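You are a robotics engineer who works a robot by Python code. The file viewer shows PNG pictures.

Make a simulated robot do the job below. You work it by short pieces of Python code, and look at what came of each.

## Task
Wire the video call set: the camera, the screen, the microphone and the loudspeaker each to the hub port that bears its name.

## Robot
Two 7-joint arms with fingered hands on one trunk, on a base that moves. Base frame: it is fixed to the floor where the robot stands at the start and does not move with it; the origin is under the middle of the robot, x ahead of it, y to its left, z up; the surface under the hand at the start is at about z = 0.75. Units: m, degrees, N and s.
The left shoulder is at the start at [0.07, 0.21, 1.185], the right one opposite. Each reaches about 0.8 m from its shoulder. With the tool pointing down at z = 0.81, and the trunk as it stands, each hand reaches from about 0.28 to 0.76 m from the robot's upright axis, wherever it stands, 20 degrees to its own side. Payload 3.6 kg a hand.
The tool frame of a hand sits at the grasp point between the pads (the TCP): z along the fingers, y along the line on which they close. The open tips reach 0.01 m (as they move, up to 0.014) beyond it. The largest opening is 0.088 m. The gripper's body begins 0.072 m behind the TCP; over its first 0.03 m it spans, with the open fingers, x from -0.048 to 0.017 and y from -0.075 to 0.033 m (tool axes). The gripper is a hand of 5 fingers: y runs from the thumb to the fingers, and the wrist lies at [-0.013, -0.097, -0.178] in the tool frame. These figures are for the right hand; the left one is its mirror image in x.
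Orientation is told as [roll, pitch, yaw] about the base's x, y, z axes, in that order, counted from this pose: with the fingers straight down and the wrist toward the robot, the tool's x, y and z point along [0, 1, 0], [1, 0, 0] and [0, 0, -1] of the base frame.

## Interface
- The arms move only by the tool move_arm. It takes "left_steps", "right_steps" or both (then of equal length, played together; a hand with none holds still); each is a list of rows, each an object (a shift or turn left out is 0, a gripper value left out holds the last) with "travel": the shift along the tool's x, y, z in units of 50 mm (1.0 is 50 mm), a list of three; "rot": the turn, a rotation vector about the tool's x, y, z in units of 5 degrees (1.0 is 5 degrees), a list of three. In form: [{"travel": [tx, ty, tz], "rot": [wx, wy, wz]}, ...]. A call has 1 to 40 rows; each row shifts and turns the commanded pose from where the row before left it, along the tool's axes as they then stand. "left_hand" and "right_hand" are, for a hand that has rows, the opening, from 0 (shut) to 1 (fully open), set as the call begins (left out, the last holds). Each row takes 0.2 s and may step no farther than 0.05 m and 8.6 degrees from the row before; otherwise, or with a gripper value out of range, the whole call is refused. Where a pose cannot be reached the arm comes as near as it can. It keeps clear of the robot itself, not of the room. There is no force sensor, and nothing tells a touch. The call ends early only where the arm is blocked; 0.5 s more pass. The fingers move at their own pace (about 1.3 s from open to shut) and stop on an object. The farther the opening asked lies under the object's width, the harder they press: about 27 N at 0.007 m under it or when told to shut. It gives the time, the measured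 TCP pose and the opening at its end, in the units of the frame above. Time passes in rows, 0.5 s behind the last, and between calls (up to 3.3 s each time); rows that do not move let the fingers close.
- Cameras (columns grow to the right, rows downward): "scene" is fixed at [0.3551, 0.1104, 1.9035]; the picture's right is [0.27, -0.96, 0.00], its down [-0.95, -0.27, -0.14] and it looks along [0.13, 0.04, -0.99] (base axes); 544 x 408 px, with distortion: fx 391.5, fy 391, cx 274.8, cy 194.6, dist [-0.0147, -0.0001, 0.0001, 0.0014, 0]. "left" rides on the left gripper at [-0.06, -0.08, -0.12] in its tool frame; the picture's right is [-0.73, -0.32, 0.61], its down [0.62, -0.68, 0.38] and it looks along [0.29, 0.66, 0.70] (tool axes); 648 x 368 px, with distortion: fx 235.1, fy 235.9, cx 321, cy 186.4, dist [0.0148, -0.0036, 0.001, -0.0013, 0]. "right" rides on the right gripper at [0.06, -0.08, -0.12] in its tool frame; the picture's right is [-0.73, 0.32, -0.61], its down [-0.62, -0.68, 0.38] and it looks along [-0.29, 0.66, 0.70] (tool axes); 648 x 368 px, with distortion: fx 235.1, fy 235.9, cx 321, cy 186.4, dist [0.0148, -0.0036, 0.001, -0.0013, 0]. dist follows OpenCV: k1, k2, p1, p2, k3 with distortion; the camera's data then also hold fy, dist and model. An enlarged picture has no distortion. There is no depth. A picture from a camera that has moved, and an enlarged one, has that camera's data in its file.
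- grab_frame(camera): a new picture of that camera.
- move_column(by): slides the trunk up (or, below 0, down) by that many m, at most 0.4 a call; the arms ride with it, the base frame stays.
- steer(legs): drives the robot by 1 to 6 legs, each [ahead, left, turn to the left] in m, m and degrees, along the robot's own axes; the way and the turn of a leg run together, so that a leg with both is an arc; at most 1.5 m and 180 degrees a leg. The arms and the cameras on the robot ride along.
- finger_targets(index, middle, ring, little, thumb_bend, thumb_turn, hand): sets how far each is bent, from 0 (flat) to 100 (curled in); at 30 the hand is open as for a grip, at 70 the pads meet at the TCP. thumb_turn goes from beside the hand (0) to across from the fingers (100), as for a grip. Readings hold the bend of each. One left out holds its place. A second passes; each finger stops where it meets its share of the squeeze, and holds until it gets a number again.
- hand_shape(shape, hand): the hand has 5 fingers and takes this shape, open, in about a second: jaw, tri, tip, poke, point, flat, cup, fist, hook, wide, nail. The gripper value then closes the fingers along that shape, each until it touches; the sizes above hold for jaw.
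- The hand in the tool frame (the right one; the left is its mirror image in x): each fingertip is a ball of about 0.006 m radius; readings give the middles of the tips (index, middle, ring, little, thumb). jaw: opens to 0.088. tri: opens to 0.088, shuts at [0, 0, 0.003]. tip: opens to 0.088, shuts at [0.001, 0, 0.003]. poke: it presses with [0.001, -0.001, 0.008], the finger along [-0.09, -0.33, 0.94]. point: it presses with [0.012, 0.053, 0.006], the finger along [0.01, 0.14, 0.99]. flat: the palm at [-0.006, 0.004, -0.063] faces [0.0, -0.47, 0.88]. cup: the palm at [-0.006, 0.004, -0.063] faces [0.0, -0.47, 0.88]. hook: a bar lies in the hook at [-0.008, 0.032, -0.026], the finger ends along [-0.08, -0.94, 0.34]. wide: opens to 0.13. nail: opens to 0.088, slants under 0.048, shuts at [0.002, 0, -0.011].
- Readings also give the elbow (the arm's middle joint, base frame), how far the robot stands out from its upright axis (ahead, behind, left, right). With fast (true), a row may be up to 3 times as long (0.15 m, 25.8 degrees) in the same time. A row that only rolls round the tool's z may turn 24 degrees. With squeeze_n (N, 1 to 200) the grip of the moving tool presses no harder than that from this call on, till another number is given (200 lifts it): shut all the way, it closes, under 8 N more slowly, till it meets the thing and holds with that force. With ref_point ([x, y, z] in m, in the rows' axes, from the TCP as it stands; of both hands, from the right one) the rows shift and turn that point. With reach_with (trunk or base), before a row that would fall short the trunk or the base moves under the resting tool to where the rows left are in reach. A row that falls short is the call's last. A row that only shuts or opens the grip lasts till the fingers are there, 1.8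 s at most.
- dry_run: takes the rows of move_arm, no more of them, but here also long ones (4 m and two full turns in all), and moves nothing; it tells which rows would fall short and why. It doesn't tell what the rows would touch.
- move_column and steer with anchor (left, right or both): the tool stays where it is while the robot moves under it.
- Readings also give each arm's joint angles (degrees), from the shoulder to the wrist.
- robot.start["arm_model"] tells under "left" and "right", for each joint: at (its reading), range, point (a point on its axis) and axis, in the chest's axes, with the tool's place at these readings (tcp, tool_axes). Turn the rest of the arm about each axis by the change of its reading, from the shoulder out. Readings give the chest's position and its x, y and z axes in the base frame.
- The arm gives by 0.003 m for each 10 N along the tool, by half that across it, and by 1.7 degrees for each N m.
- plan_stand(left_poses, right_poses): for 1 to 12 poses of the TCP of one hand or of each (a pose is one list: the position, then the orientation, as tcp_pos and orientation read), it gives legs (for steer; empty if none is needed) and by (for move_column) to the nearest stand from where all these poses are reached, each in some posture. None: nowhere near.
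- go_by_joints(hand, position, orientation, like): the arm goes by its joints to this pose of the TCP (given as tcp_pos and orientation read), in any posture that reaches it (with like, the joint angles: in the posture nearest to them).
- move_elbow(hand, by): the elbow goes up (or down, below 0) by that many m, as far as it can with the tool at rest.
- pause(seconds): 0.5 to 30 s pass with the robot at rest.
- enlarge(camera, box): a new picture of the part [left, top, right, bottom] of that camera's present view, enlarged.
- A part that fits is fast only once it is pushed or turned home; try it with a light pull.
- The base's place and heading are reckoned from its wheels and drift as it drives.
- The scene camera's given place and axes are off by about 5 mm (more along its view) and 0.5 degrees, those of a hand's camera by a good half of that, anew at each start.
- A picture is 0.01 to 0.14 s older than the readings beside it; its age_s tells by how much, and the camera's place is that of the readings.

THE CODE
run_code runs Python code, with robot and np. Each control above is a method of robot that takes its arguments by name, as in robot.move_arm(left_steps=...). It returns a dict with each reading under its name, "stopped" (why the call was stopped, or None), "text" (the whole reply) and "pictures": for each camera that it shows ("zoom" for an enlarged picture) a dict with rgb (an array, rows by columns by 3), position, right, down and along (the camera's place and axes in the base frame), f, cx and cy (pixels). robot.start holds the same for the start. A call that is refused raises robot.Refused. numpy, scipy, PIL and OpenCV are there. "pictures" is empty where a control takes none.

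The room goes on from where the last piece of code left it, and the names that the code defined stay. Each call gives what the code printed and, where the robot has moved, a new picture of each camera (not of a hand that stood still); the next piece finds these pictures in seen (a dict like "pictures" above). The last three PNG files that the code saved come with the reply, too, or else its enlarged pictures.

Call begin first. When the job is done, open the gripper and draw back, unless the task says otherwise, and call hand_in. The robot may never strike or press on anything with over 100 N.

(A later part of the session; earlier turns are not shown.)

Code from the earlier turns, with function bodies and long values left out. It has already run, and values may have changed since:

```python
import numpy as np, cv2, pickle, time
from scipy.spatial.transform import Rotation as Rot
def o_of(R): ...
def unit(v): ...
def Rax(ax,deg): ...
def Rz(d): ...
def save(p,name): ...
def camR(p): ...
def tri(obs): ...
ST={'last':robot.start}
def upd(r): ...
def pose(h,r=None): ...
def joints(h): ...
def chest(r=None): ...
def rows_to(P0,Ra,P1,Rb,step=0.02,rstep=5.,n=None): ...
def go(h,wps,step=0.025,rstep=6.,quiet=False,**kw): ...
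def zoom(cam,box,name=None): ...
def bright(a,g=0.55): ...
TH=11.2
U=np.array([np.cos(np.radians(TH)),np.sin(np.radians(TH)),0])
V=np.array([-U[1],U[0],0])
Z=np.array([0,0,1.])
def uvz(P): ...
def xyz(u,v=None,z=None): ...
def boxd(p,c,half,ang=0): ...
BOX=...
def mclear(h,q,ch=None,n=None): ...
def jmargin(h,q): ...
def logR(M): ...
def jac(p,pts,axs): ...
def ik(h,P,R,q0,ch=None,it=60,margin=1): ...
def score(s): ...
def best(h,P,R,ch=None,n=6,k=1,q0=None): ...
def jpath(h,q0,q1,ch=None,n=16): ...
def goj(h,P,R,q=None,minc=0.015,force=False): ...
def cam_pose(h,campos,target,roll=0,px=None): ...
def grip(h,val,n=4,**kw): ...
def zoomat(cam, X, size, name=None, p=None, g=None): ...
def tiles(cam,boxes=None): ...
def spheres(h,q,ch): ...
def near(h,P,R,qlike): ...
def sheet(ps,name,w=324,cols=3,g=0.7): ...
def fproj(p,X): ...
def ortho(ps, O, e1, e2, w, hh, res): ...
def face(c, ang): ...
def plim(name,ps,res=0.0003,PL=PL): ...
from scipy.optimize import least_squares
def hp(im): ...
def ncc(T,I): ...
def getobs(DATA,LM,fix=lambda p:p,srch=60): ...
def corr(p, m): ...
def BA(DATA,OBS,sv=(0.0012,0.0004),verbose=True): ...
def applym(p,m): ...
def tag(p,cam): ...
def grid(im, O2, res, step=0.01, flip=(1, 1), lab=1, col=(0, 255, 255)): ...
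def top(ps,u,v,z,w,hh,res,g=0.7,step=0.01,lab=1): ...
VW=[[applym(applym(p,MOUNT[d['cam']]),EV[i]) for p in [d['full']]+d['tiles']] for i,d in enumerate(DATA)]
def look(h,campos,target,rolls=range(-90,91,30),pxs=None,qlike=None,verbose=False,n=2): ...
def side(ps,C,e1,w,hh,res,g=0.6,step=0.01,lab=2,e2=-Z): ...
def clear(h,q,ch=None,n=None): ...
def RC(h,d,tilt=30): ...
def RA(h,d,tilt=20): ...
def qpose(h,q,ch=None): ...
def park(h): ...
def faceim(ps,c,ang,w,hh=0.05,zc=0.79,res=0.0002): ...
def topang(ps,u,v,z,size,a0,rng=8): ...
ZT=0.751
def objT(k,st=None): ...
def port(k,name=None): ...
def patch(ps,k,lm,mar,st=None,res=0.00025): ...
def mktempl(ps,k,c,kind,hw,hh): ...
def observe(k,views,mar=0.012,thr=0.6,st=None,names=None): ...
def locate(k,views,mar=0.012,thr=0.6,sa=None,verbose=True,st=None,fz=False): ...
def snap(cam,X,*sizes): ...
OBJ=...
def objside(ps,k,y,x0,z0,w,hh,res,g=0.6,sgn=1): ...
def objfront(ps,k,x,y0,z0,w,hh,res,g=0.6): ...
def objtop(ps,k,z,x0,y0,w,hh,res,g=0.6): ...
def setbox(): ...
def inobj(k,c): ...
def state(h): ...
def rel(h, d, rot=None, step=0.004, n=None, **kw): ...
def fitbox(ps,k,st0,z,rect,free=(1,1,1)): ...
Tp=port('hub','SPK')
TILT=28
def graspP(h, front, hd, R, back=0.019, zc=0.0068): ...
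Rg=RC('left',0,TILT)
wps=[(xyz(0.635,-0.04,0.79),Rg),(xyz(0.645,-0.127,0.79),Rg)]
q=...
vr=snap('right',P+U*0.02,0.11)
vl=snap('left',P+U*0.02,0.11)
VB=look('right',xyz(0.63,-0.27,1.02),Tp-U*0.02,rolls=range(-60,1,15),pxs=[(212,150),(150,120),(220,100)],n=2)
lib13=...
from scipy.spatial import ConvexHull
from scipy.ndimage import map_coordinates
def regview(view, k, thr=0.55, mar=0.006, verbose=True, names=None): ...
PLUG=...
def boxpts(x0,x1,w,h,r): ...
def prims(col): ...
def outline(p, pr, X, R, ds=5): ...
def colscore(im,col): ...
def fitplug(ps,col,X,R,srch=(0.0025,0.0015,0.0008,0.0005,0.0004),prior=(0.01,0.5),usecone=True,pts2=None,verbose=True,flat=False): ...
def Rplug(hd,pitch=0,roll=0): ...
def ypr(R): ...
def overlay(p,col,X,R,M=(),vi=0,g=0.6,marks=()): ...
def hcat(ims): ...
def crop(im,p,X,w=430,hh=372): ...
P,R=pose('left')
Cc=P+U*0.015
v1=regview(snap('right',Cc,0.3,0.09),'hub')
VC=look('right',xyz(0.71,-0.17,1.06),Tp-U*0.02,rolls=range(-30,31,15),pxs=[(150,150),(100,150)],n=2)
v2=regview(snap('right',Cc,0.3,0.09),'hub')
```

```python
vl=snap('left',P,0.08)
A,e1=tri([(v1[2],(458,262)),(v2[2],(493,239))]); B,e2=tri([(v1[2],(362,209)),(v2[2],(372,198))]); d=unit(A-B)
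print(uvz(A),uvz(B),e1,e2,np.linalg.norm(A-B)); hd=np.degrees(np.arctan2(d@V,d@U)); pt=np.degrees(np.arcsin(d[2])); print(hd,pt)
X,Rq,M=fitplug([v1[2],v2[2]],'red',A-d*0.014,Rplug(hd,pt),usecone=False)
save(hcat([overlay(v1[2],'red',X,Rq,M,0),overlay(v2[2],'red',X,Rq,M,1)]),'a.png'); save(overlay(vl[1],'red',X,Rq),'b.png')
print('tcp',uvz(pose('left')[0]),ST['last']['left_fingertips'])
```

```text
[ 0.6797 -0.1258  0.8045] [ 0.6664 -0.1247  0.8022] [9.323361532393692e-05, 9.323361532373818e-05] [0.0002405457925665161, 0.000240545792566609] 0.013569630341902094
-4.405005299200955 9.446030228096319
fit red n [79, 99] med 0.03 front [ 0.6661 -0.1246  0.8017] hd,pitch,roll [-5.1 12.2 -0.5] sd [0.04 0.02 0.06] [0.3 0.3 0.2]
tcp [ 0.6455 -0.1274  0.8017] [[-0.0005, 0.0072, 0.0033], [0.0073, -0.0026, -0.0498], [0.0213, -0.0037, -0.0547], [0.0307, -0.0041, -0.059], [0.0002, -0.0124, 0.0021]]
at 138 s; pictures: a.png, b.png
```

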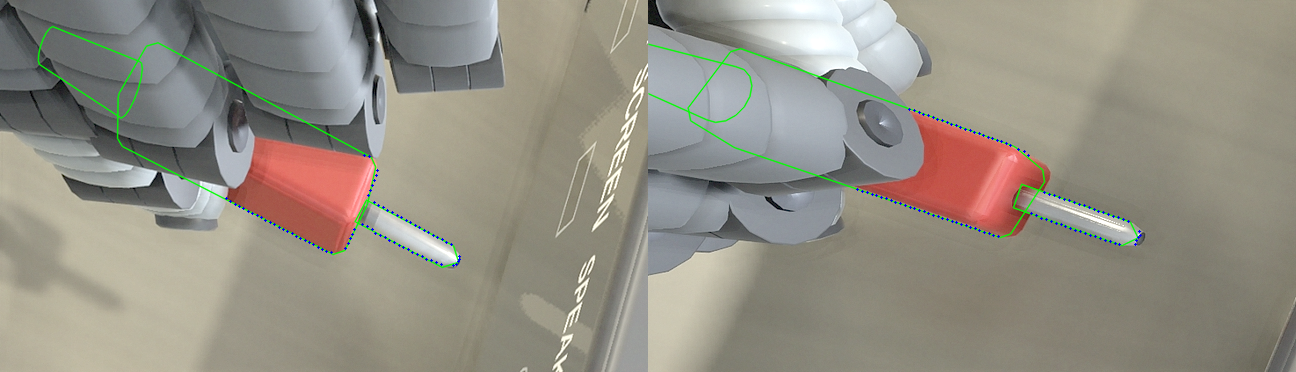

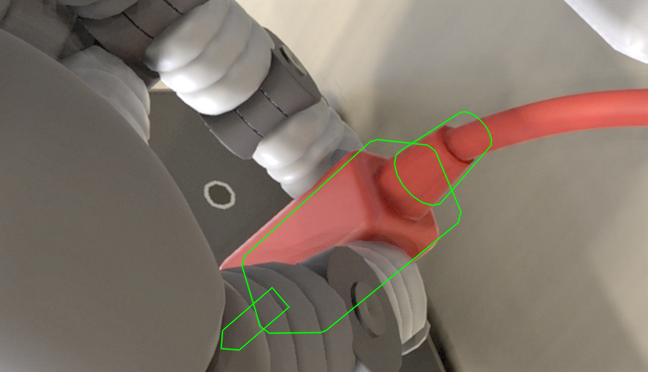

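```python
for ro in (-15,-8,8,15):
    X2,R2,M2=fitplug([v1[2],v2[2]],'red',X,Rplug(-5,10,ro),usecone=False,srch=(0.0015,0.0008,0.0005,0.0004))
def besttile(view,X):
    c=[(min(*fproj(p,X),*(np.array(p['rgb'].shape[1::-1])-fproj(p,X))),i) for i,p in enumerate(view) if i>0]
    return view[max(c)[1]]
X0=xyz(0.5765,-0.034,ZT+0.0055); ps=[besttile(VW[i],X0-U*0.01) for i in (0,7,9,11,13,6)]
Xt,Rt,Mt=fitplug(ps,'red',X0,Rplug(-1),srch=(0.001,0.0008,0.0005))
def cropz(im,p,X,w=160,hh=160,k=2):
    uv=fproj(p,np.asarray(X)); im=np.pad(im,((hh,hh),(w,w),(0,0))); x0=int(uv[0]+w/2); y0=int(uv[1]+hh/2)
    return cv2.resize(im[y0:y0+hh,x0:x0+w],None,fx=k,fy=k,interpolation=cv2.INTER_CUBIC)
save(hcat([cropz(overlay(p,'red',Xt,Rt),p,Xt-U*0.012,200,200) for p in ps[:3]]),'a.png')
save(hcat([overlay(v1[2],'red',X2,R2,M2,0),overlay(v2[2],'red',X2,R2,M2,1)]),'b.png')
```

```text
fit red n [79, 99] med 0.03 front [ 0.6661 -0.1246  0.8017] hd,pitch,roll [-5.1 12.2 -0.5] sd [0.04 0.02 0.06] [0.3 0.3 0.2]
fit red n [79, 99] med 0.03 front [ 0.6661 -0.1246  0.8017] hd,pitch,roll [-5.1 12.2 -0.5] sd [0.04 0.02 0.06] [0.3 0.3 0.2]
fit red n [79, 99] med 0.03 front [ 0.6661 -0.1246  0.8017] hd,pitch,roll [-5.1 12.2 -0.5] sd [0.04 0.02 0.06] [0.3 0.3 0.2]
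fit red n [67, 96] med 0.06 front [ 0.6664 -0.1244  0.8009] hd,pitch,roll [-6.9 19.1 21.5] sd [0.04 0.03 0.08] [0.4 0.4 0.2]
fit red n [77, 55, 66, 83, 69, 54] med 0.38 front [ 0.577  -0.0344  0.7567] hd,pitch,roll [-3.4 -2.7  4.9] sd [0.05 0.02 0.06] [0.4 0.2 0.1]
at 138 s; pictures: a.png, b.png
```

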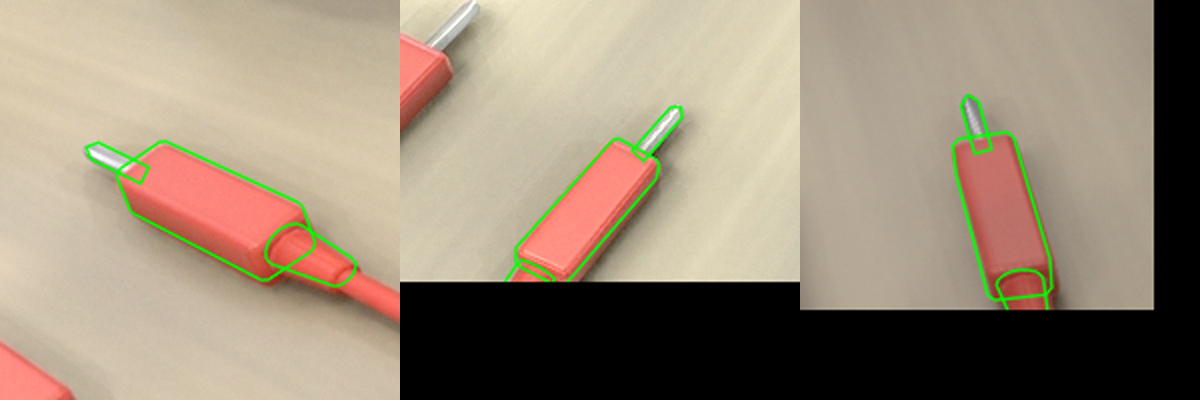

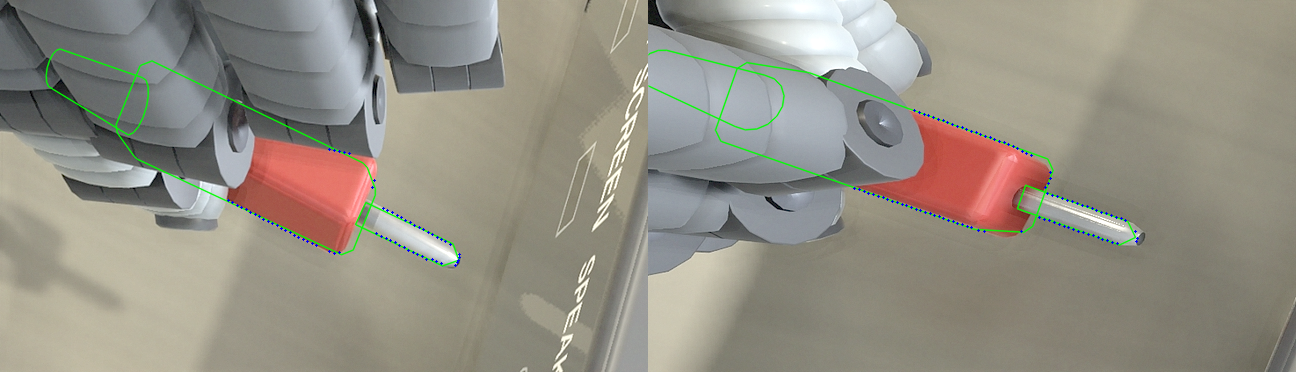

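```python
def fitq(ps,col,X,R,**kw):
    X,R,M=fitplug(ps,col,X,R,verbose=False,**kw)
    PR=prims(col); e=[]
    for vi,m,n,t,sc,k,c in M: e.append((fproj(ps[vi],X+R@m)@n-t)/sc*1000)
    e=np.array(e); return X,R,M,float(np.sum(np.exp(-(e/0.12)**2))),float(np.median(e))
for w in (0.009,0.010,0.011):
    for h in (0.009,0.010,0.011,0.012):
        PLUG['red'].update(w=w,h=h)
        a=fitq(ps,'red',X0,Rplug(-1),srch=(0.001,0.0008,0.0006),usecone=False)
        b=max([fitq([v1[2],v2[2]],'red',X,Rplug(-5,10,ro),usecone=False,srch=(0.0015,0.0008,0.0006)) for ro in (0,12)],key=lambda x:x[3])
        print(w,h,'table %.0f'%a[3],uvz(a[0]),ypr(a[1]).round(1),'hand %.0f'%b[3],uvz(b[0]),ypr(b[1]).round(1))
```

```text
0.009 0.009 table 61 [ 0.5772 -0.0353  0.7568] [-2.  -3.3 18. ] hand 86 [ 0.6662 -0.1248  0.8022] [ -4.1  10.1 -34.9]
0.009 0.01 table 78 [ 0.5772 -0.0352  0.7566] [-2.2 -2.3 17.4] hand 114 [ 0.6661 -0.1246  0.802 ] [-5.3 11.2 51.3]
0.009 0.011 table 91 [ 0.5771 -0.0352  0.7563] [-2.3 -1.2 15.4] hand 114 [ 0.6661 -0.1246  0.802 ] [-5.2 10.5 39.2]
0.009 0.012 table 99 [ 0.5774 -0.0356  0.7556] [-1.1  0.6  2.4] hand 125 [ 0.6662 -0.1245  0.8015] [ -5.5  13.7 -15. ]
0.01 0.009 table 50 [ 0.5767 -0.0343  0.7581] [-4.1 -6.5  9.7] hand 113 [ 0.6661 -0.1246  0.802 ] [-5.2 11.1 43. ]
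0.01 0.01 table 81 [ 0.5753 -0.0337  0.7589] [-2.7 -2.4  7.1] hand 115 [ 0.6661 -0.1246  0.802 ] [-5.3 10.9 33.2]
0.01 0.011 table 90 [ 0.5753 -0.0337  0.7585] [-2.7 -1.7  6.2] hand 123 [ 0.6662 -0.1245  0.8014] [-5.5 14.1 -9.7]
0.01 0.012 table 88 [ 0.5753 -0.0337  0.7581] [-2.5 -1.1  5.6] hand 135 [ 0.6661 -0.1246  0.8018] [-5.1 12.  -6.5]
0.011 0.009 table 81 [ 0.5766 -0.034   0.7582] [-2.5 -2.1  5. ] hand 115 [ 0.6663 -0.1245  0.8011] [-6.  16.3 -5.8]
0.011 0.01 table 75 [ 0.577  -0.0344  0.7571] [-3.5 -3.7  5.1] hand 126 [ 0.6662 -0.1245  0.8014] [-5.5 14.1 -2.6]
0.011 0.011 table 81 [ 0.577  -0.0343  0.7567] [-3.5 -2.9  4.9] hand 137 [ 0.6661 -0.1246  0.8017] [-5.2 12.2 -0.5]
0.011 0.012 table 105 [ 0.5775 -0.0347  0.7551] [-2.8  0.7 10.8] hand 145 [ 0.6661 -0.1246  0.802 ] [-4.8 10.6  1. ]
at 138 s; pictures: none, as the robot has not moved
```

```python
lib14 = r'''
def prims(col):
    d=PLUG[col]; r=0.0011; a=np.linspace(0,2*np.pi,16,endpoint=False); BL=d.get('BL',0.030)
    ring=lambda x,rr:np.c_[a*0+x,rr*np.cos(a),rr*np.sin(a)]
    body=(boxpts(-BL,0,d['w'],d['h'],r),r)
    tip=(np.r_[ring(0,0.00175),ring(d['L']-0.0022,0.00175),ring(d['L'],0.0009)],0.0) if col=='red' else (boxpts(-0.0003,d['L'],d['tw'],d['th'],0.0003),0.0003)
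    cone=(np.r_[ring(-BL,0.0039),ring(-BL-0.010,0.0026)],0.0)
    return [body,tip,cone]
def outline(p,pr,X,R,ds=5):
    pts,r=pr; W=X+pts@R.T; uv=fproj(p,W); rp=r*p['f']/((W.mean(0)-p['position'])@p['along'])
    idx=list(ConvexHull(uv).vertices); S=[]; poly=[]; carry=ds/2
    for i,j in zip(idx,idx[1:]+idx[:1]):
        t=uv[j]-uv[i]; L=np.linalg.norm(t); n=np.array([t[1],-t[0]])/max(L,1e-9); poly+=[uv[i]+n*rp,uv[j]+n*rp]
        while carry<L: s=carry/L; S.append((pts[i]*(1-s)+pts[j]*s,n)); carry+=ds
        carry-=L
    return S,rp,np.array(poly,np.float32)
def shiftp(p,o):
    p=dict(p); p['cx']=p['cx']+o[0]; p['cy']=p['cy']+o[1]; return p
def fitplug(ps,col,X,R,srch=(0.0025,0.0015,0.0008,0.0005,0.0004),prior=(0.01,0.5),usecone=False,usetip=True,off=None,dims=(),verbose=True,flat=False,rollprior=None):
    X=np.array(X,float); R=np.array(R); X0,R0_=X.copy(),R.copy(); nv=len(ps); ps=list(ps)
    off=np.array(off if off is not None else [1e-5]*nv,float); OF=np.zeros((nv,2)); d0={k:PLUG[col].get(k,0.03) for k in dims}
    pre=[(np.log(cv2.GaussianBlur(np.asarray(p['rgb']).astype(np.float32),(0,0),0.9)+10),colscore(cv2.GaussianBlur(np.asarray(p['rgb']).astype(np.uint8),(0,0),0.7),col)) for p in ps]
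    for sr in srch:
        M=[]; PR=prims(col); SC=np.array([p['f']/((X-p['position'])@p['along']) for p in ps])
        for vi,(p,(lg,cs)) in enumerate(zip(ps,pre)):
            sc=SC[vi]; H,W=lg.shape[:2]; OL=[outline(p,pr,X,R,max(3,0.0007*sc)) for pr in PR]
            ts=np.arange(-max(2.5,sr*sc),max(2.5,sr*sc)+0.01,0.5)
            for k,(S,rp,poly) in enumerate(OL):
                if (k==2 and not usecone) or (k==1 and not p.get('usetip',usetip)): continue
                for m,n in S:
                    c=fproj(p,X+R@m)+n*rp
                    if not(4<c[0]<W-5 and 4<c[1]<H-5): continue
                    if any(cv2.pointPolygonTest(OL[j][2],(float(c[0]),float(c[1])),True)>-0.0004*sc for j in range(3) if j!=k): continue
                    if k==2 and m[0]<-PLUG[col].get('BL',0.03)-0.0098: continue
                    if 'mask' in p and not p['mask'][int(c[1]),int(c[0])]: continue
                    if 'xmax' in p and m[0]>p['xmax']: continue
                    q=c+ts[:,None]*n; smp=lambda A,o:map_coordinates(A,[q[:,1]+o*n[1],q[:,0]+o*n[0]],order=1,mode='nearest')
                    g=np.sqrt(sum((smp(lg[...,ch],-1)-smp(lg[...,ch],1))**2 for ch in range(3))); ok=0.07
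                    if cs is not None and k!=1: g=g*(smp(cs,-2.5)-smp(cs,2.5)>0.35)
                    gw=g*np.exp(-0.5*(ts/ts[-1]/0.8)**2); i=int(np.argmax(gw))
                    if g[i]<ok or i in(0,len(ts)-1): continue
                    sel=slice(max(0,i-3),i+4); w=np.maximum(g[sel]-0.6*g[i],0); t=(w*ts[sel]).sum()/w.sum()
                    M.append((vi,m,n,c@n+t-rp,sc,k,c+t*n))
        if len(M)<10: print('fit: too few edges',len(M)); return X,R,[],ps
        vi=np.array([m[0] for m in M]); mm=np.array([m[1] for m in M]); nn=np.array([m[2] for m in M]); tt=np.array([m[3] for m in M]); ss=np.array([m[4] for m in M]); kk=np.array([m[5] for m in M])
        DM=[]
        for k in dims:
            D=np.zeros_like(mm); pk={'w':0,'h':0,'BL':0,'tw':1,'th':1,'L':1}[k]; s_=kk==pk; ax={'w':1,'tw':1,'h':2,'th':2}.get(k,0)
            if ax: D[s_,ax]=mm[s_,ax]/np.abs(PR[pk][0][:,ax]).max()/2
            else: D[s_,0]=mm[s_,0]/np.abs(PR[pk][0][:,0]).max()
            DM.append(D)
        def res(x):
            R2=Rot.from_rotvec(x[3:6]).as_matrix()@R; o=x[6:6+2*nv].reshape(nv,2); dd=x[6+2*nv:]
            Wp=X+x[:3]+(mm+sum(a*b for a,b in zip(dd,DM)))@R2.T; e=np.zeros(len(M))
            for j,p in enumerate(ps):
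                s_=vi==j
                if s_.any(): e[s_]=((fproj(p,Wp[s_])*nn[s_]).sum(1)-tt[s_])/ss[s_]+nn[s_]@o[j]
            ex=[((OF+o)/off[:,None]*3).ravel(),np.array([(PLUG[col].get(k,0.03)+a-d0[k])/0.001 for k,a in zip(dims,dd)])]
            if flat: ex.append(np.array([(X[2]+x[2]-ZT-PLUG[col]['h']/2)/0.00003,R2[2,0]/0.001,R2[2,1]/0.001]))
            if rollprior: ex.append(np.array([(R2[2,1]-R0_[2,1])/rollprior]))
            return e/0.00012,np.concatenate([(X+x[:3]-X0)/prior[0],logR(R2@R0_.T)/prior[1]]+ex)
        c2=max(1,sr/0.0005)
        def rr(x):
            a,b=res(x); return np.r_[np.sign(a)*c2*np.sqrt(np.log1p((a/c2)**2)),b]
        s=least_squares(rr,np.zeros(6+2*nv+len(dims)),x_scale=[.001]*3+[.05]*3+[.001]*(2*nv+len(dims))); e=res(s.x)[0]*0.12
        X=X+s.x[:3]; R=Rot.from_rotvec(s.x[3:6]).as_matrix()@R; o=s.x[6:6+2*nv].reshape(nv,2); OF+=o
        ps=[shiftp(p,o[j]*SC[j]) for j,p in enumerate(ps)]
        for k,a in zip(dims,s.x[6+2*nv:]): PLUG[col][k]=PLUG[col].get(k,0.03)+a
    FIT['score']=float(np.sum(np.exp(-(e/0.12)**2)))
    if verbose:
        print('fit',col,'n',[int((vi==j).sum()) for j in range(nv)],'med %.2f score %.0f'%(np.median(np.abs(e)),FIT['score']),'front',uvz(X),'ypr',ypr(R).round(1),'off',(np.linalg.norm(OF,axis=1)*1000).round(1),{k:round(PLUG[col][k]*1000,2) for k in dims} if dims else '')
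    return X,R,M,ps
FIT={}
'''
open('lib14.py','w').write(lib14); exec(lib14)
PLUG['red'].update(w=0.011,h=0.012)
Xt,Rt,Mt,pp=fitplug(ps,'red',X0,Rplug(-1),srch=(0.0012,0.0008,0.0006,0.0005),off=[0.001]*6,dims=('w','h','BL','L'),flat=True)
save(hcat([cropz(overlay(p,'red',Xt,Rt),p,Xt-U*0.012,200,200) for p in pp[:3]]),'a.png')
X,Rq,M,pp=fitplug([v1[2],v2[2],dict(vl[1],usetip=False)],'red',X,Rplug(-5,10,0),srch=(0.003,0.002,0.001,0.0006,0.0004),off=[0.0001,0.0001,0.003],dims=('w','h','BL','L'))
save(hcat([crop(overlay(p,'red',X,Rq,M,i),p,X) for i,p in enumerate(pp)]),'b.png')
```

```text
fit red n [82, 71, 68, 78, 75, 70] med 0.08 score 238 front [ 0.5766 -0.0344  0.7565] ypr [-2.7  0.   0. ] off [0.4 0.1 0.2 0.2 0.4 0.4] {'w': np.float64(11.56), 'h': np.float64(11.01), 'BL': np.float64(29.26), 'L': np.float64(12.83)}
fit red n [77, 114, 48] med 0.06 score 154 front [ 0.6664 -0.1247  0.8021] ypr [-5.8 13.4  6.1] off [0.  0.  2.2] {'w': np.float64(11.33), 'h': np.float64(11.32), 'BL': np.float64(28.5), 'L': np.float64(13.32)}
at 138 s; pictures: a.png, b.png
```

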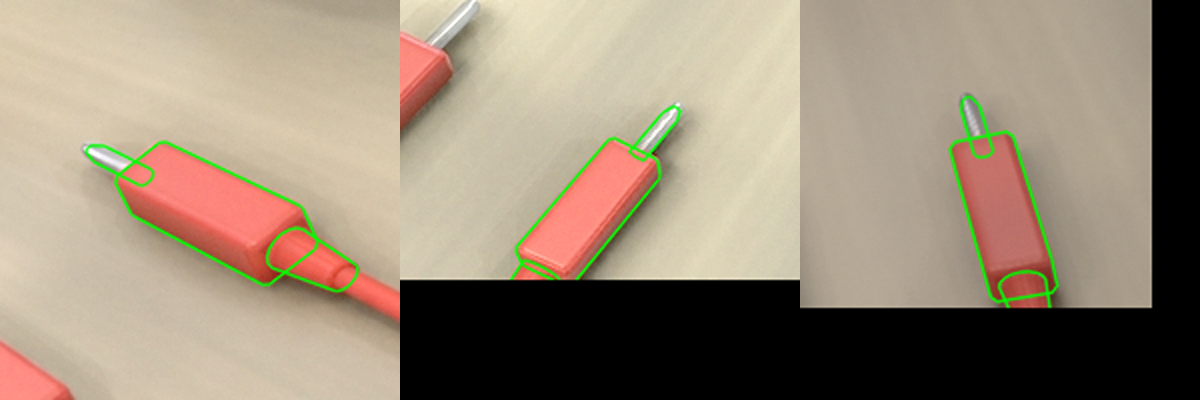

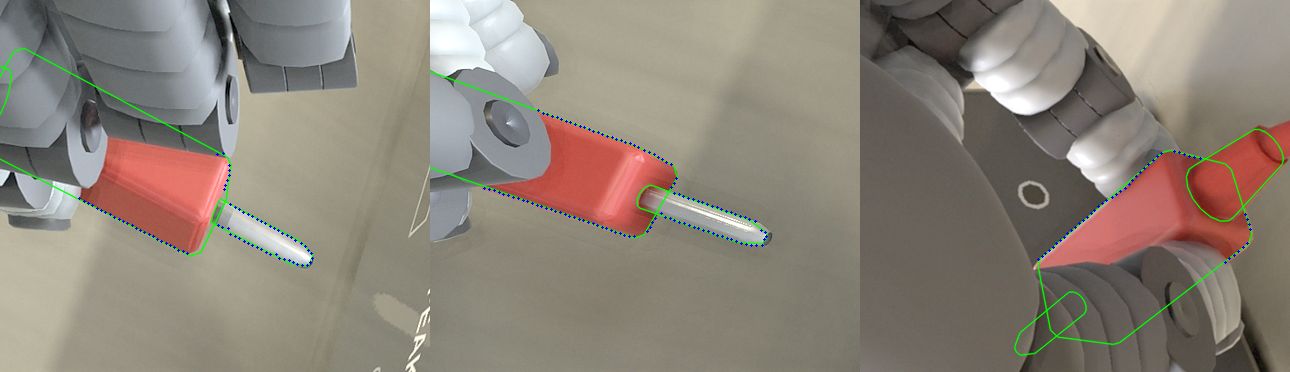

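```python
lib15 = r'''
def plugmove(h,X,R,Xt,Rt,roll=True,step=0.004,rstep=2.,**kw):
    # move the hand so that the plug at (X,R) comes to (Xt,Rt)
    if roll: D=Rt@R.T
    else:
        ax=np.cross(R[:,0],Rt[:,0]); D=Rot.from_rotvec(ax/max(np.linalg.norm(ax),1e-9)*np.arcsin(min(1,np.linalg.norm(ax)))).as_matrix()
    P,Rh=pose(h); P1=Xt+D@(P-X); rows=rows_to(P,Rh,P1,D@Rh,step,rstep)
    r=upd(robot.move_arm(**{h+'_steps':rows},**kw)); P2,R2=pose(h); D2=R2@Rh.T
    print(h,'asked',(uvz(P1-P)*1000).round(1),'got',(uvz(P2-P)*1000).round(1),'rot',np.degrees(uvz(logR(D))).round(1),'got',np.degrees(uvz(logR(D2))).round(1),'w',r[h+'_gripper_width'])
    return P2+D2@(X-P),D2@R
def report(col,X,R,k,name=None):
    O,Ro=objT(k); Pp=port(k,name); tip=X+R[:,0]*PLUG[col]['L']; a=ypr(R); a[0]-=OBJ[k][2]
    t=Ro.T@(tip-Pp)*1000; f=Ro.T@(X-Pp)*1000
    print('TIP (in,left,up) mm',t.round(2),'FRONT',f.round(2),'ypr',a.round(1)); return t,f,a
def target(col,k,name,gap,dy=0,dz=0):
    O,Ro=objT(k); return port(k,name)+Ro@np.array([-gap-PLUG[col]['L'],dy,dz]),Ro
'''
open('lib15.py','w').write(lib15); exec(lib15)
PLUG['red'].update(w=0.0115,h=0.0115,BL=0.030,L=0.014)
X,Rq,M,pp=fitplug([v1[2],v2[2],dict(vl[1],usetip=False)],'red',X,Rq,srch=(0.003,0.002,0.001,0.0006,0.0004),off=[0.0001,0.0001,0.003])
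report('red',X,Rq,'hub','SPK')
X,Rq=plugmove('left',X,Rq,*target('red','hub','SPK',0.008),roll=False,left_hand=0.0,squeeze_n=40)
state('left'); print(ST['last']['left_fingertips'])
def measure(h,col,X,R,k,name,views,own=True,**kw):
    o='right' if h=='left' else 'left'; vs=[]
    for v in views:
        if np.linalg.norm(pose(o)[0]-v[0])>0.004:
            r=upd(robot.go_by_joints(hand=o,position=[float(x) for x in v[0]],orientation=[float(x) for x in o_of(v[1])],like=[float(x) for x in v[2]]))
        vv=snap(o,X,0.08)+[zoomat(o,inobj(k,[0.015,-0.02 if name=='SPK' else 0.01,0.8]) if k=='hub' else port(k)+Z*0.008,0.22 if k=='hub' else 0.09)]
        vv=regview([vv[0],vv[2],vv[1]],k); vs.append(vv[2])
    off=[0.0001]*len(vs)
    if own: vs.append(dict(snap(h,X-R[:,0]*0.018,0.08)[1],usetip=False)); off.append(0.003)
    X,R,M,pp=fitplug(vs,col,X,R,srch=kw.pop('srch',(0.003,0.002,0.001,0.0006,0.0004)),off=off,**kw)
    report(col,X,R,k,name); LAST.update(vs=vs,pp=pp,M=M)
    save(hcat([crop(overlay(p,col,X,R,M,i,marks=[port(k,name)]),p,X) for i,p in enumerate(pp)]),'a.png')
    return X,R
LAST={}
X,Rq=measure('left','red',X,Rq,'hub','SPK',[VC,VB])
```

```text
fit red n [85, 114, 48] med 0.06 score 154 front [ 0.6661 -0.1246  0.802 ] ypr [-5.5 11.8  7.1] off [0.  0.  3.6] 
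TIP (in,left,up) mm [-18.47   1.06  20.33] FRONT [-32.11   2.34  17.47] ypr [-5.4 11.8  7.1]
left asked [ 10.8  -4.2 -13.3] got [ 11.8  -3.8 -13.4] rot [ 0.  11.8  5.3] got [ 0.  11.6  5.4] w 0.0071
left uvz [ 0.6573 -0.1312  0.7883] ori [ 16.2   0.5 -73.3] w 0.0071 q [ 50. -10. -82.  45.  58. -33. -36.] clear (0.002, 'screen') arm (0.037, 'screen') chest z 1.26
[[-0.0005, 0.0072, 0.0033], [0.0076, -0.0023, -0.0492], [0.0213, -0.0037, -0.0547], [0.0307, -0.0041, -0.059], [-0.0019, -0.011, 0.0023]]
reg right before 1.1 t1:0.01 t2:0.02 t3:0.01 t4:0.00
reg right before 2.2 t1:0.02 t2:0.02 t3:0.01 t4:0.02
fit red n [42, 54, 46] med 0.07 score 81 front [ 0.6776 -0.1253  0.7846] ypr [2.6 4.6 1.9] off [0. 0. 3.] 
TIP (in,left,up) mm [-6.63  2.35  1.27] FRONT [-20.57   1.68   0.14] ypr [2.7 4.6 1.9]
at 145 s; pictures: scene, right, left, a.png
```

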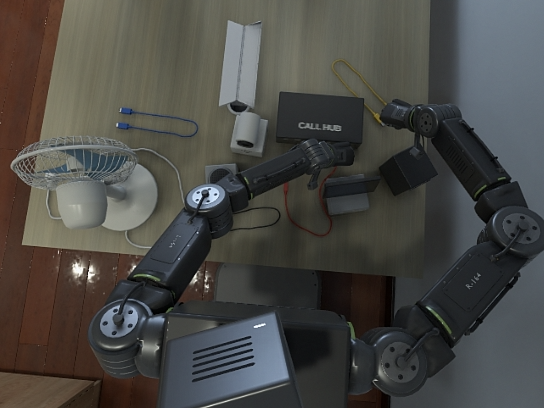

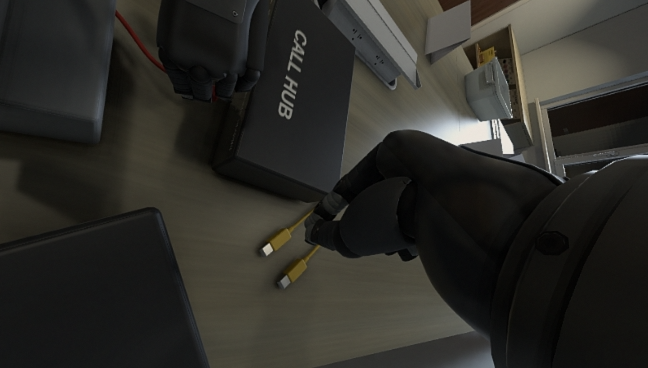

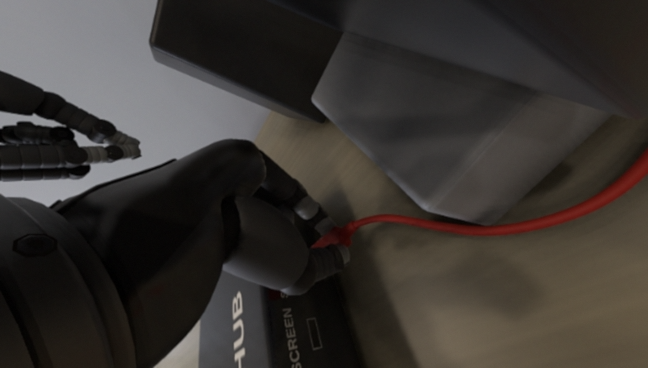

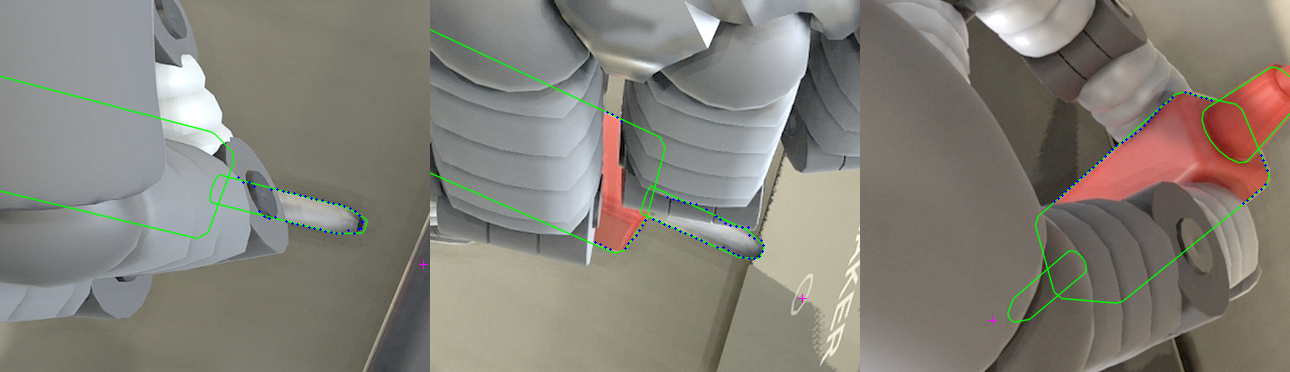

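```python
lib16 = r'''
def los(c,T,skip=0.012):
    c=np.asarray(c); T=np.asarray(T); L=np.linalg.norm(c-T); t=np.linspace(skip/L,1,40)[:,None]; P=uvz(T*(1-t)+c*t)
    return min(float(boxd(P,b[0],b[1],b[2]).min()) for k,b in BOX.items() if k!='table')
def armgap(h,q,ch=None):
    o='left' if h=='right' else 'right'; ch=ch or chest(); A=spheres(h,q,ch); B=spheres(o,joints(o),ch)
    return float((np.linalg.norm(A[:,None,:3]-B[None,:,:3],axis=2)-A[:,None,3]-B[None,:,3]).min())
def findview(h,T,azs,els,ds,rolls=range(-120,121,30),pxs=None,seeds=None,k=3,minlos=0.002):
    out=[]; q0=joints(h); seeds=[q0]+(seeds or [])
    pxs=pxs or [(212,150),(110,150),(220,80),(120,280)]
    if h=='left': pxs=[(642-x,y) for x,y in pxs]
    ch=chest()
    for az in azs:
      for el in els:
        for d in ds:
            c=T+d*(Rz(az)@U*np.cos(np.radians(el))+Z*np.sin(np.radians(el)))
            if los(c,T)<minlos: continue
            for px in pxs:
              for ro in rolls:
                P,R=cam_pose(h,c,T,ro,px)
                for sd in seeds:
                    q,e,_=ik(h,P,R,sd,ch,it=30,margin=6)
                    if e>1e-3: continue
                    cl=mclear(h,q,ch); ag=armgap(h,q,ch)
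                    out.append((min(jmargin(h,q)/10,cl[0]/0.035,ag/0.04,1.2)-np.linalg.norm(q-q0)/600,(az,el,d,ro,px),P,R,q,cl,ag))
    out.sort(key=lambda a:-a[0])
    for a in out[:k]: print('%.2f'%a[0],a[1],'tcp',uvz(a[2]).round(3),a[4].round(0),a[5],'gap %.3f'%a[6])
    return [(a[2],a[3],a[4]) for a in out[:k]]
'''
open('lib16.py','w').write(lib16); exec(lib16)
t=time.time(); Tq=port('hub','SPK')-U*0.012
sd=[np.array([34,58,-41,88,98,-44,-105.]),np.array([75,30,-133,57,46,12,-19.])]
o1=findview('right',Tq,(-85,-90,-100,-110),(25,35),(0.13,0.17,0.22,0.28),seeds=sd,k=6); print(time.time()-t)
o2=findview('right',Tq,(-115,-125,-135),(30,40),(0.15,0.22,0.3),seeds=sd,k=4); print(time.time()-t)
```

```text
0.30 (-85, 35, 0.28, -90, (220, 80)) tcp [ 0.747 -0.204  0.944] [  84.   39. -139.   49.   24.   72.  -29.] (0.019, 'speaker') gap 0.099
0.30 (-85, 35, 0.17, -60, (220, 80)) tcp [ 0.776 -0.133  0.85 ] [  54.   26.  -68.   31.  137.  -63. -160.] (0.018, 'speaker') gap 0.040
0.29 (-85, 35, 0.28, -60, (220, 80)) tcp [ 0.784 -0.223  0.913] [  63.   33.  -74.   26.  143.  -75. -161.] (0.018, 'speaker') gap 0.116
0.29 (-85, 35, 0.28, -60, (220, 80)) tcp [ 0.784 -0.223  0.913] [  63.   33.  -74.   26.  143.  -75. -161.] (0.018, 'speaker') gap 0.116
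0.24 (-85, 35, 0.28, -60, (220, 80)) tcp [ 0.784 -0.223  0.913] [  76.   30. -137.   25.   23.   74.    6.] (0.018, 'speaker') gap 0.116
0.23 (-85, 35, 0.17, -60, (220, 80)) tcp [ 0.776 -0.133  0.85 ] [  72.   23. -138.   31.   28.   61.    1.] (0.017, 'speaker') gap 0.040
22.364012002944946
0.72 (-125, 40, 0.3, -60, (110, 150)) tcp [ 0.7   -0.262  0.953] [  13.   59.  -25.   91.  128.  -29. -103.] (0.032, 'speaker') gap 0.123
0.71 (-125, 40, 0.3, -60, (120, 280)) tcp [ 0.672 -0.212  0.968] [  18.   54.  -26.   81.  141.  -55. -113.] (0.032, 'speaker') gap 0.092
0.70 (-125, 40, 0.3, -90, (120, 280)) tcp [ 0.633 -0.18   0.972] [  20.   57.  -30.   89.  136.  -63. -131.] (0.032, 'speaker') gap 0.066
0.69 (-125, 40, 0.3, -90, (110, 150)) tcp [ 0.678 -0.218  0.98 ] [  11.   60.  -23.   97.  131.  -38. -132.] (0.032, 'speaker') gap 0.102
27.579875230789185
at 145 s; pictures: none, as the robot has not moved
```

```python
VD=o2[0]; print(jpath('right',joints('right'),VD[2]),clear('right',VD[2])['wall'])
r=goj('right',*VD)
if r:
    X,Rq=measure('left','red',X,Rq,'hub','SPK',[VD,VB])
```

```text
(0.031, 'speaker') 0.03971191321882006
plan q [  13.   59.  -25.   91.  128.  -29. -103.] path clear (0.031, 'speaker')
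right at uvz [ 0.6999 -0.2626  0.9521] err mm [-0.1  0.4  0.7] q [10.7, 58.1, -21.2, 91.3, 123.8, -30.6, -100.8] clear (0.033, 'speaker')
reg right before 2.4 HEA:0.02 t3:0.01 t4:0.01
reg right before 1.6 HEA:0.01 t1:0.01 t2:0.03 t3:0.02 t4:0.02
fit red n [58, 21, 38] med 0.07 score 68 front [ 0.6805 -0.1231  0.7819] ypr [ 5.6 -2.1 -5.5] off [0.  0.  5.6] 
TIP (in,left,up) mm [-3.8   5.25 -3.08] FRONT [-17.73   3.86  -2.57] ypr [ 5.7 -2.1 -5.5]
at 150 s; pictures: scene, a.png
```

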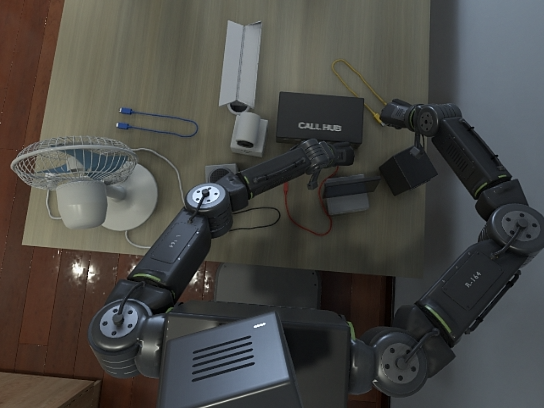

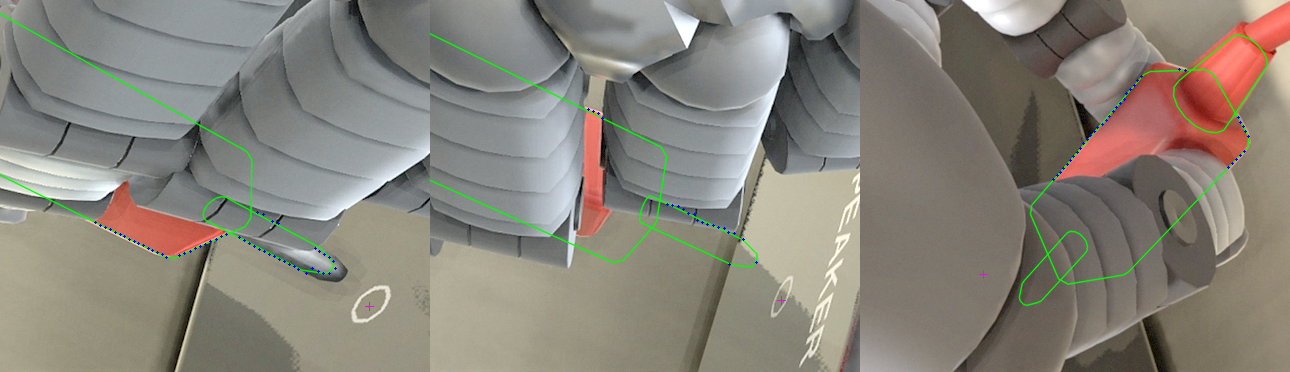

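```python
print(ST['last']['left_fingertips'],ST['last']['left_gripper_width'])
r=rel('left',xyz(-0.012,0.004,0),step=0.004,left_hand=0.0,squeeze_n=12); print(r['left_fingertips'])
P,R=pose('left')
vl=snap('left',P,0.08); vr=snap('right',P,0.12); save(hcat([bright(vl[1]),bright(vr[1])]),'a.png')
```

```text
[[-0.0016, 0.0082, 0.0034], [0.0076, -0.0023, -0.0492], [0.0213, -0.0037, -0.0547], [0.0307, -0.0041, -0.059], [-0.0049, -0.0111, 0.0022]] 0.008
left asked mm [-12.   4.   0.] got [-12.9   4.4   0.5] rot [0.1 0.1 0.2] uvz [ 0.6443 -0.1267  0.7893] w 0.0068
[[-0.0008, 0.0079, 0.0042], [0.0076, -0.0023, -0.0492], [0.0213, -0.0037, -0.0547], [0.0307, -0.0041, -0.059], [-0.002, -0.0123, 0.0015]]
at 152 s; pictures: scene, left, a.png
```

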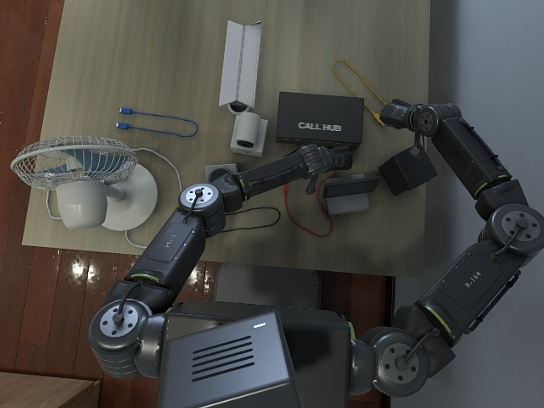

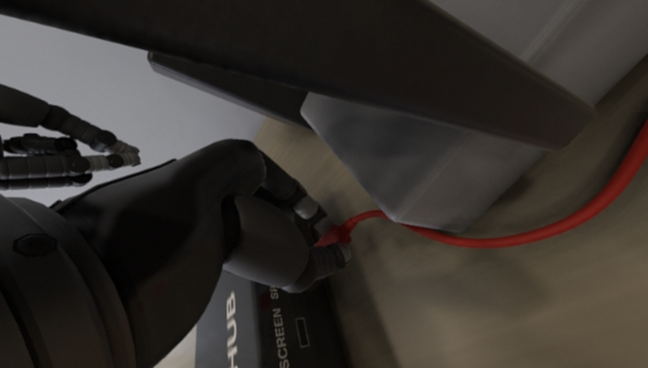

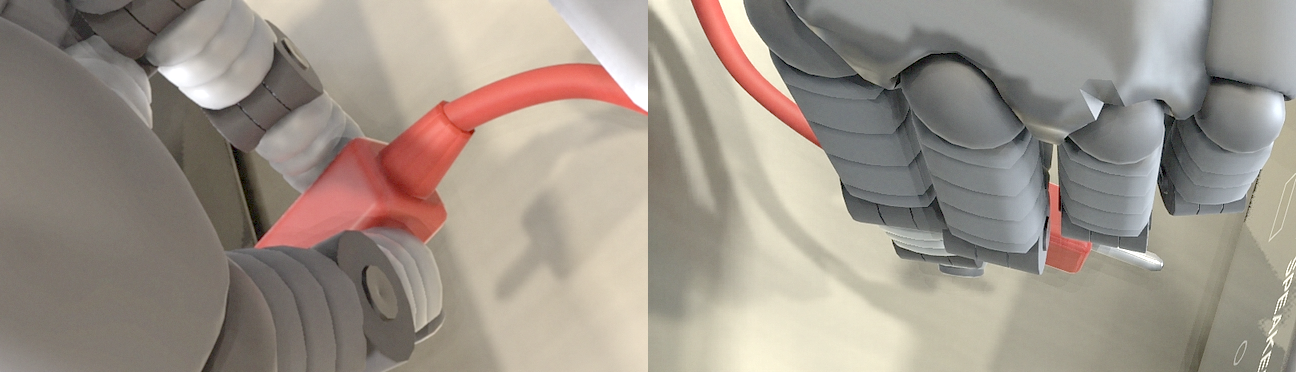

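```python
box=[290,205,380,256]
def lz(): return zoom('left',box)
seq=[lz()]
for i in range(3):
    r=upd(robot.pause(seconds=3)); seq.append(lz()); print(r['left_fingertips'][0],r['left_fingertips'][4],r['left_tcp_pos'])
def cen(p,col='red'):
    m=colscore(p['rgb'],col); ys,xs=np.mgrid[:m.shape[0],:m.shape[1]]; return np.array([(m*xs).sum(),(m*ys).sum(),m.sum()**2/100])/m.sum()
for p in seq: print(cen(p))
d=np.abs(seq[0]['rgb'].astype(int)-seq[-1]['rgb'].astype(int)); save(hcat([bright(seq[-1]),np.clip(d*6,0,255).astype(np.uint8)]),'a.png')
```

```text
[-0.0025, 0.0081, 0.0037] [0.0001, -0.0118, 0.0026] [0.6565, 0.0008, 0.7892]
[-0.0025, 0.0081, 0.0037] [-0.001, -0.0123, 0.0021] [0.6565, 0.0008, 0.7892]
[-0.0005, 0.0084, 0.004] [0.0002, -0.0119, 0.0016] [0.6565, 0.0008, 0.7892]
[394.8478 179.2171 416.8535]
[373.8541 216.9447 452.409 ]
[381.4704 214.3479 439.0369]
[369.3625 217.6149 456.9786]
at 162 s; pictures: scene, a.png
```

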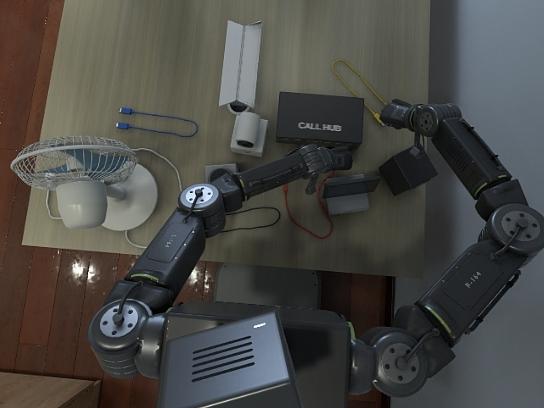

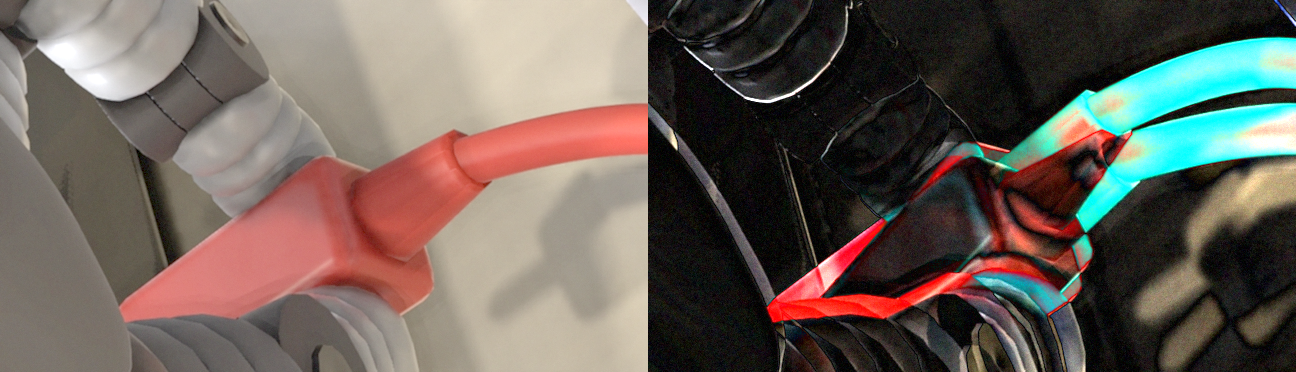

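```python
Rg=RC('left',-12,24)
go('left',[(xyz(0.635,-0.08,0.785),Rg),(xyz(0.622,-0.055,0.772),Rg)],step=0.008)
go('left',[(xyz(0.622,-0.055,0.7612),Rg)],step=0.003)
grip('left',0.3,1)
r=rel('left',Z*0.045,step=0.01)
upd(robot.hand_shape(shape='tri',hand='left'))
for o in (0.3,0.2,0.12):
    r=grip('left',o,1); print(o,r['left_gripper_width'],r['left_fingertips'])
r=grip('left',0.3,1)
vl=snap('left',xyz(0.625,-0.055,0.757),0.1); save(hcat([bright(vl[1]),top(vl,0.625,-0.055,0.7625,0.07,0.07,0.0002)]),'a.png')
```

```text
left at [0.6211 0.0665 0.7723] [ 23.9   0.3 -90.8] err mm [-0.3  0.4 -0.3] deg [-0.3 -0.1 -0. ] w 0.0083 q [47.5, 9.7, -87.9, 68.0, 64.9, -28.9, -55.2]
left at [0.6208 0.0678 0.7621] [ 23.9  -0.1 -90.8] err mm [ 0.  -0.9 -0.9] deg [ 0.1 -0.1  0. ] w 0.0085 q [46.7, 9.0, -87.9, 65.5, 67.6, -27.3, -58.7]
left asked mm [ 0.  0. 45.] got [-0.9  0.2 44.5] rot [0. 0. 0.] uvz [ 0.6212 -0.0544  0.8051] w 0.028
0.3 0.027 [[-0.0082, 0.0187, 0.0034], [0.0065, 0.0197, 0.0028], [0.0205, -0.006, -0.0453], [0.0295, -0.0073, -0.0526], [-0.0004, -0.0204, 0.0018]]
0.2 0.0159 [[-0.007, 0.0143, 0.0035], [0.0069, 0.0154, 0.0036], [0.0205, -0.006, -0.0453], [0.0312, -0.0072, -0.051], [0.0003, -0.0152, 0.0028]]
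0.12 0.0096 [[-0.0081, 0.0103, 0.0029], [0.0076, 0.011, 0.0031], [0.0208, -0.0058, -0.0476], [0.0303, -0.0068, -0.0518], [0.0005, -0.0119, 0.0031]]
at 178 s; pictures: scene, left, a.png
```

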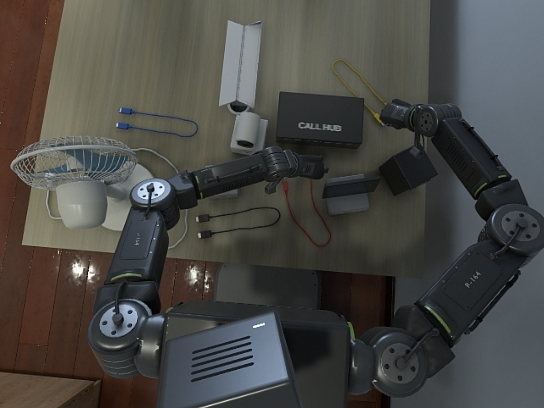

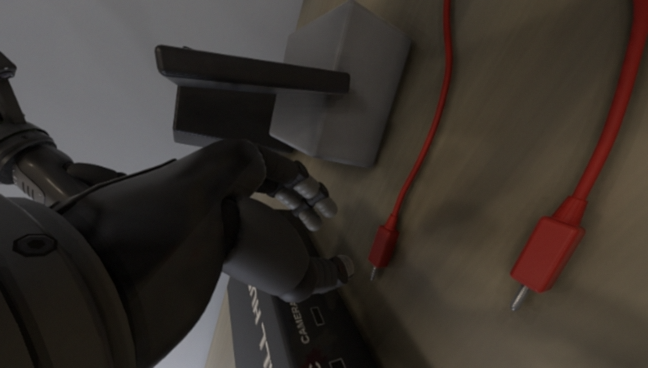

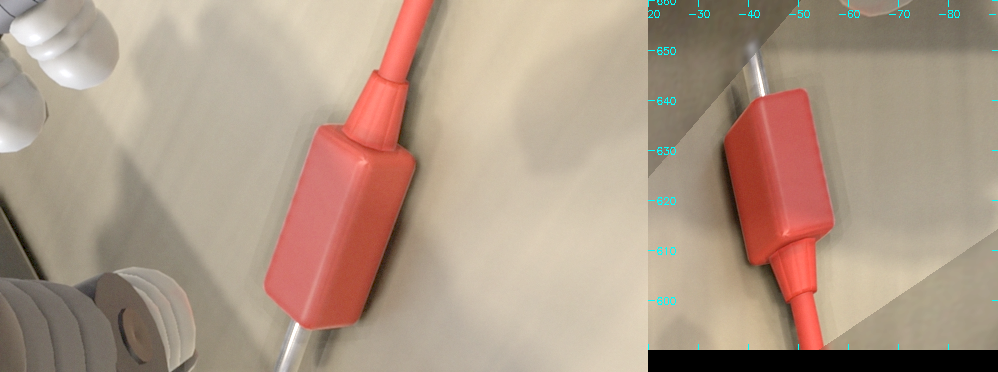

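```python
X0=xyz(0.641,-0.045,ZT+0.0058)
vr=snap('right',X0-U*0.015,0.1); vs_=snap('scene',X0-U*0.015,0.12)
for ro in (0,20,-20):
    X,Rq,M,pp=fitplug([vl[1]],'red',X0,Rplug(10,0,ro),srch=(0.003,0.002,0.001,0.0006,0.0004),usecone=True,prior=(0.002,0.5))
X,Rq,M,pp=fitplug([vl[1]],'red',X0,Rplug(10),srch=(0.003,0.002,0.001,0.0006,0.0004),usecone=True,flat=True)
save(hcat([overlay(pp[0],'red',X,Rq,M),overlay(vr[1],'red',X,Rq)]),'a.png')
```

```text
fit red n [133] med 0.04 score 95 front [ 0.6435 -0.0478  0.7548] ypr [ 9.5 -2.8 -1. ] off [0.] 
fit red n [132] med 0.04 score 95 front [ 0.6435 -0.0478  0.7548] ypr [ 9.4 -2.9 -1. ] off [0.] 
fit red n [132] med 0.04 score 95 front [ 0.6435 -0.0478  0.7548] ypr [ 9.5 -2.8 -1.1] off [0.] 
fit red n [132] med 0.09 score 69 front [ 0.6421 -0.0464  0.7567] ypr [12.1  0.  -0. ] off [0.]
at 178 s; pictures: a.png
```

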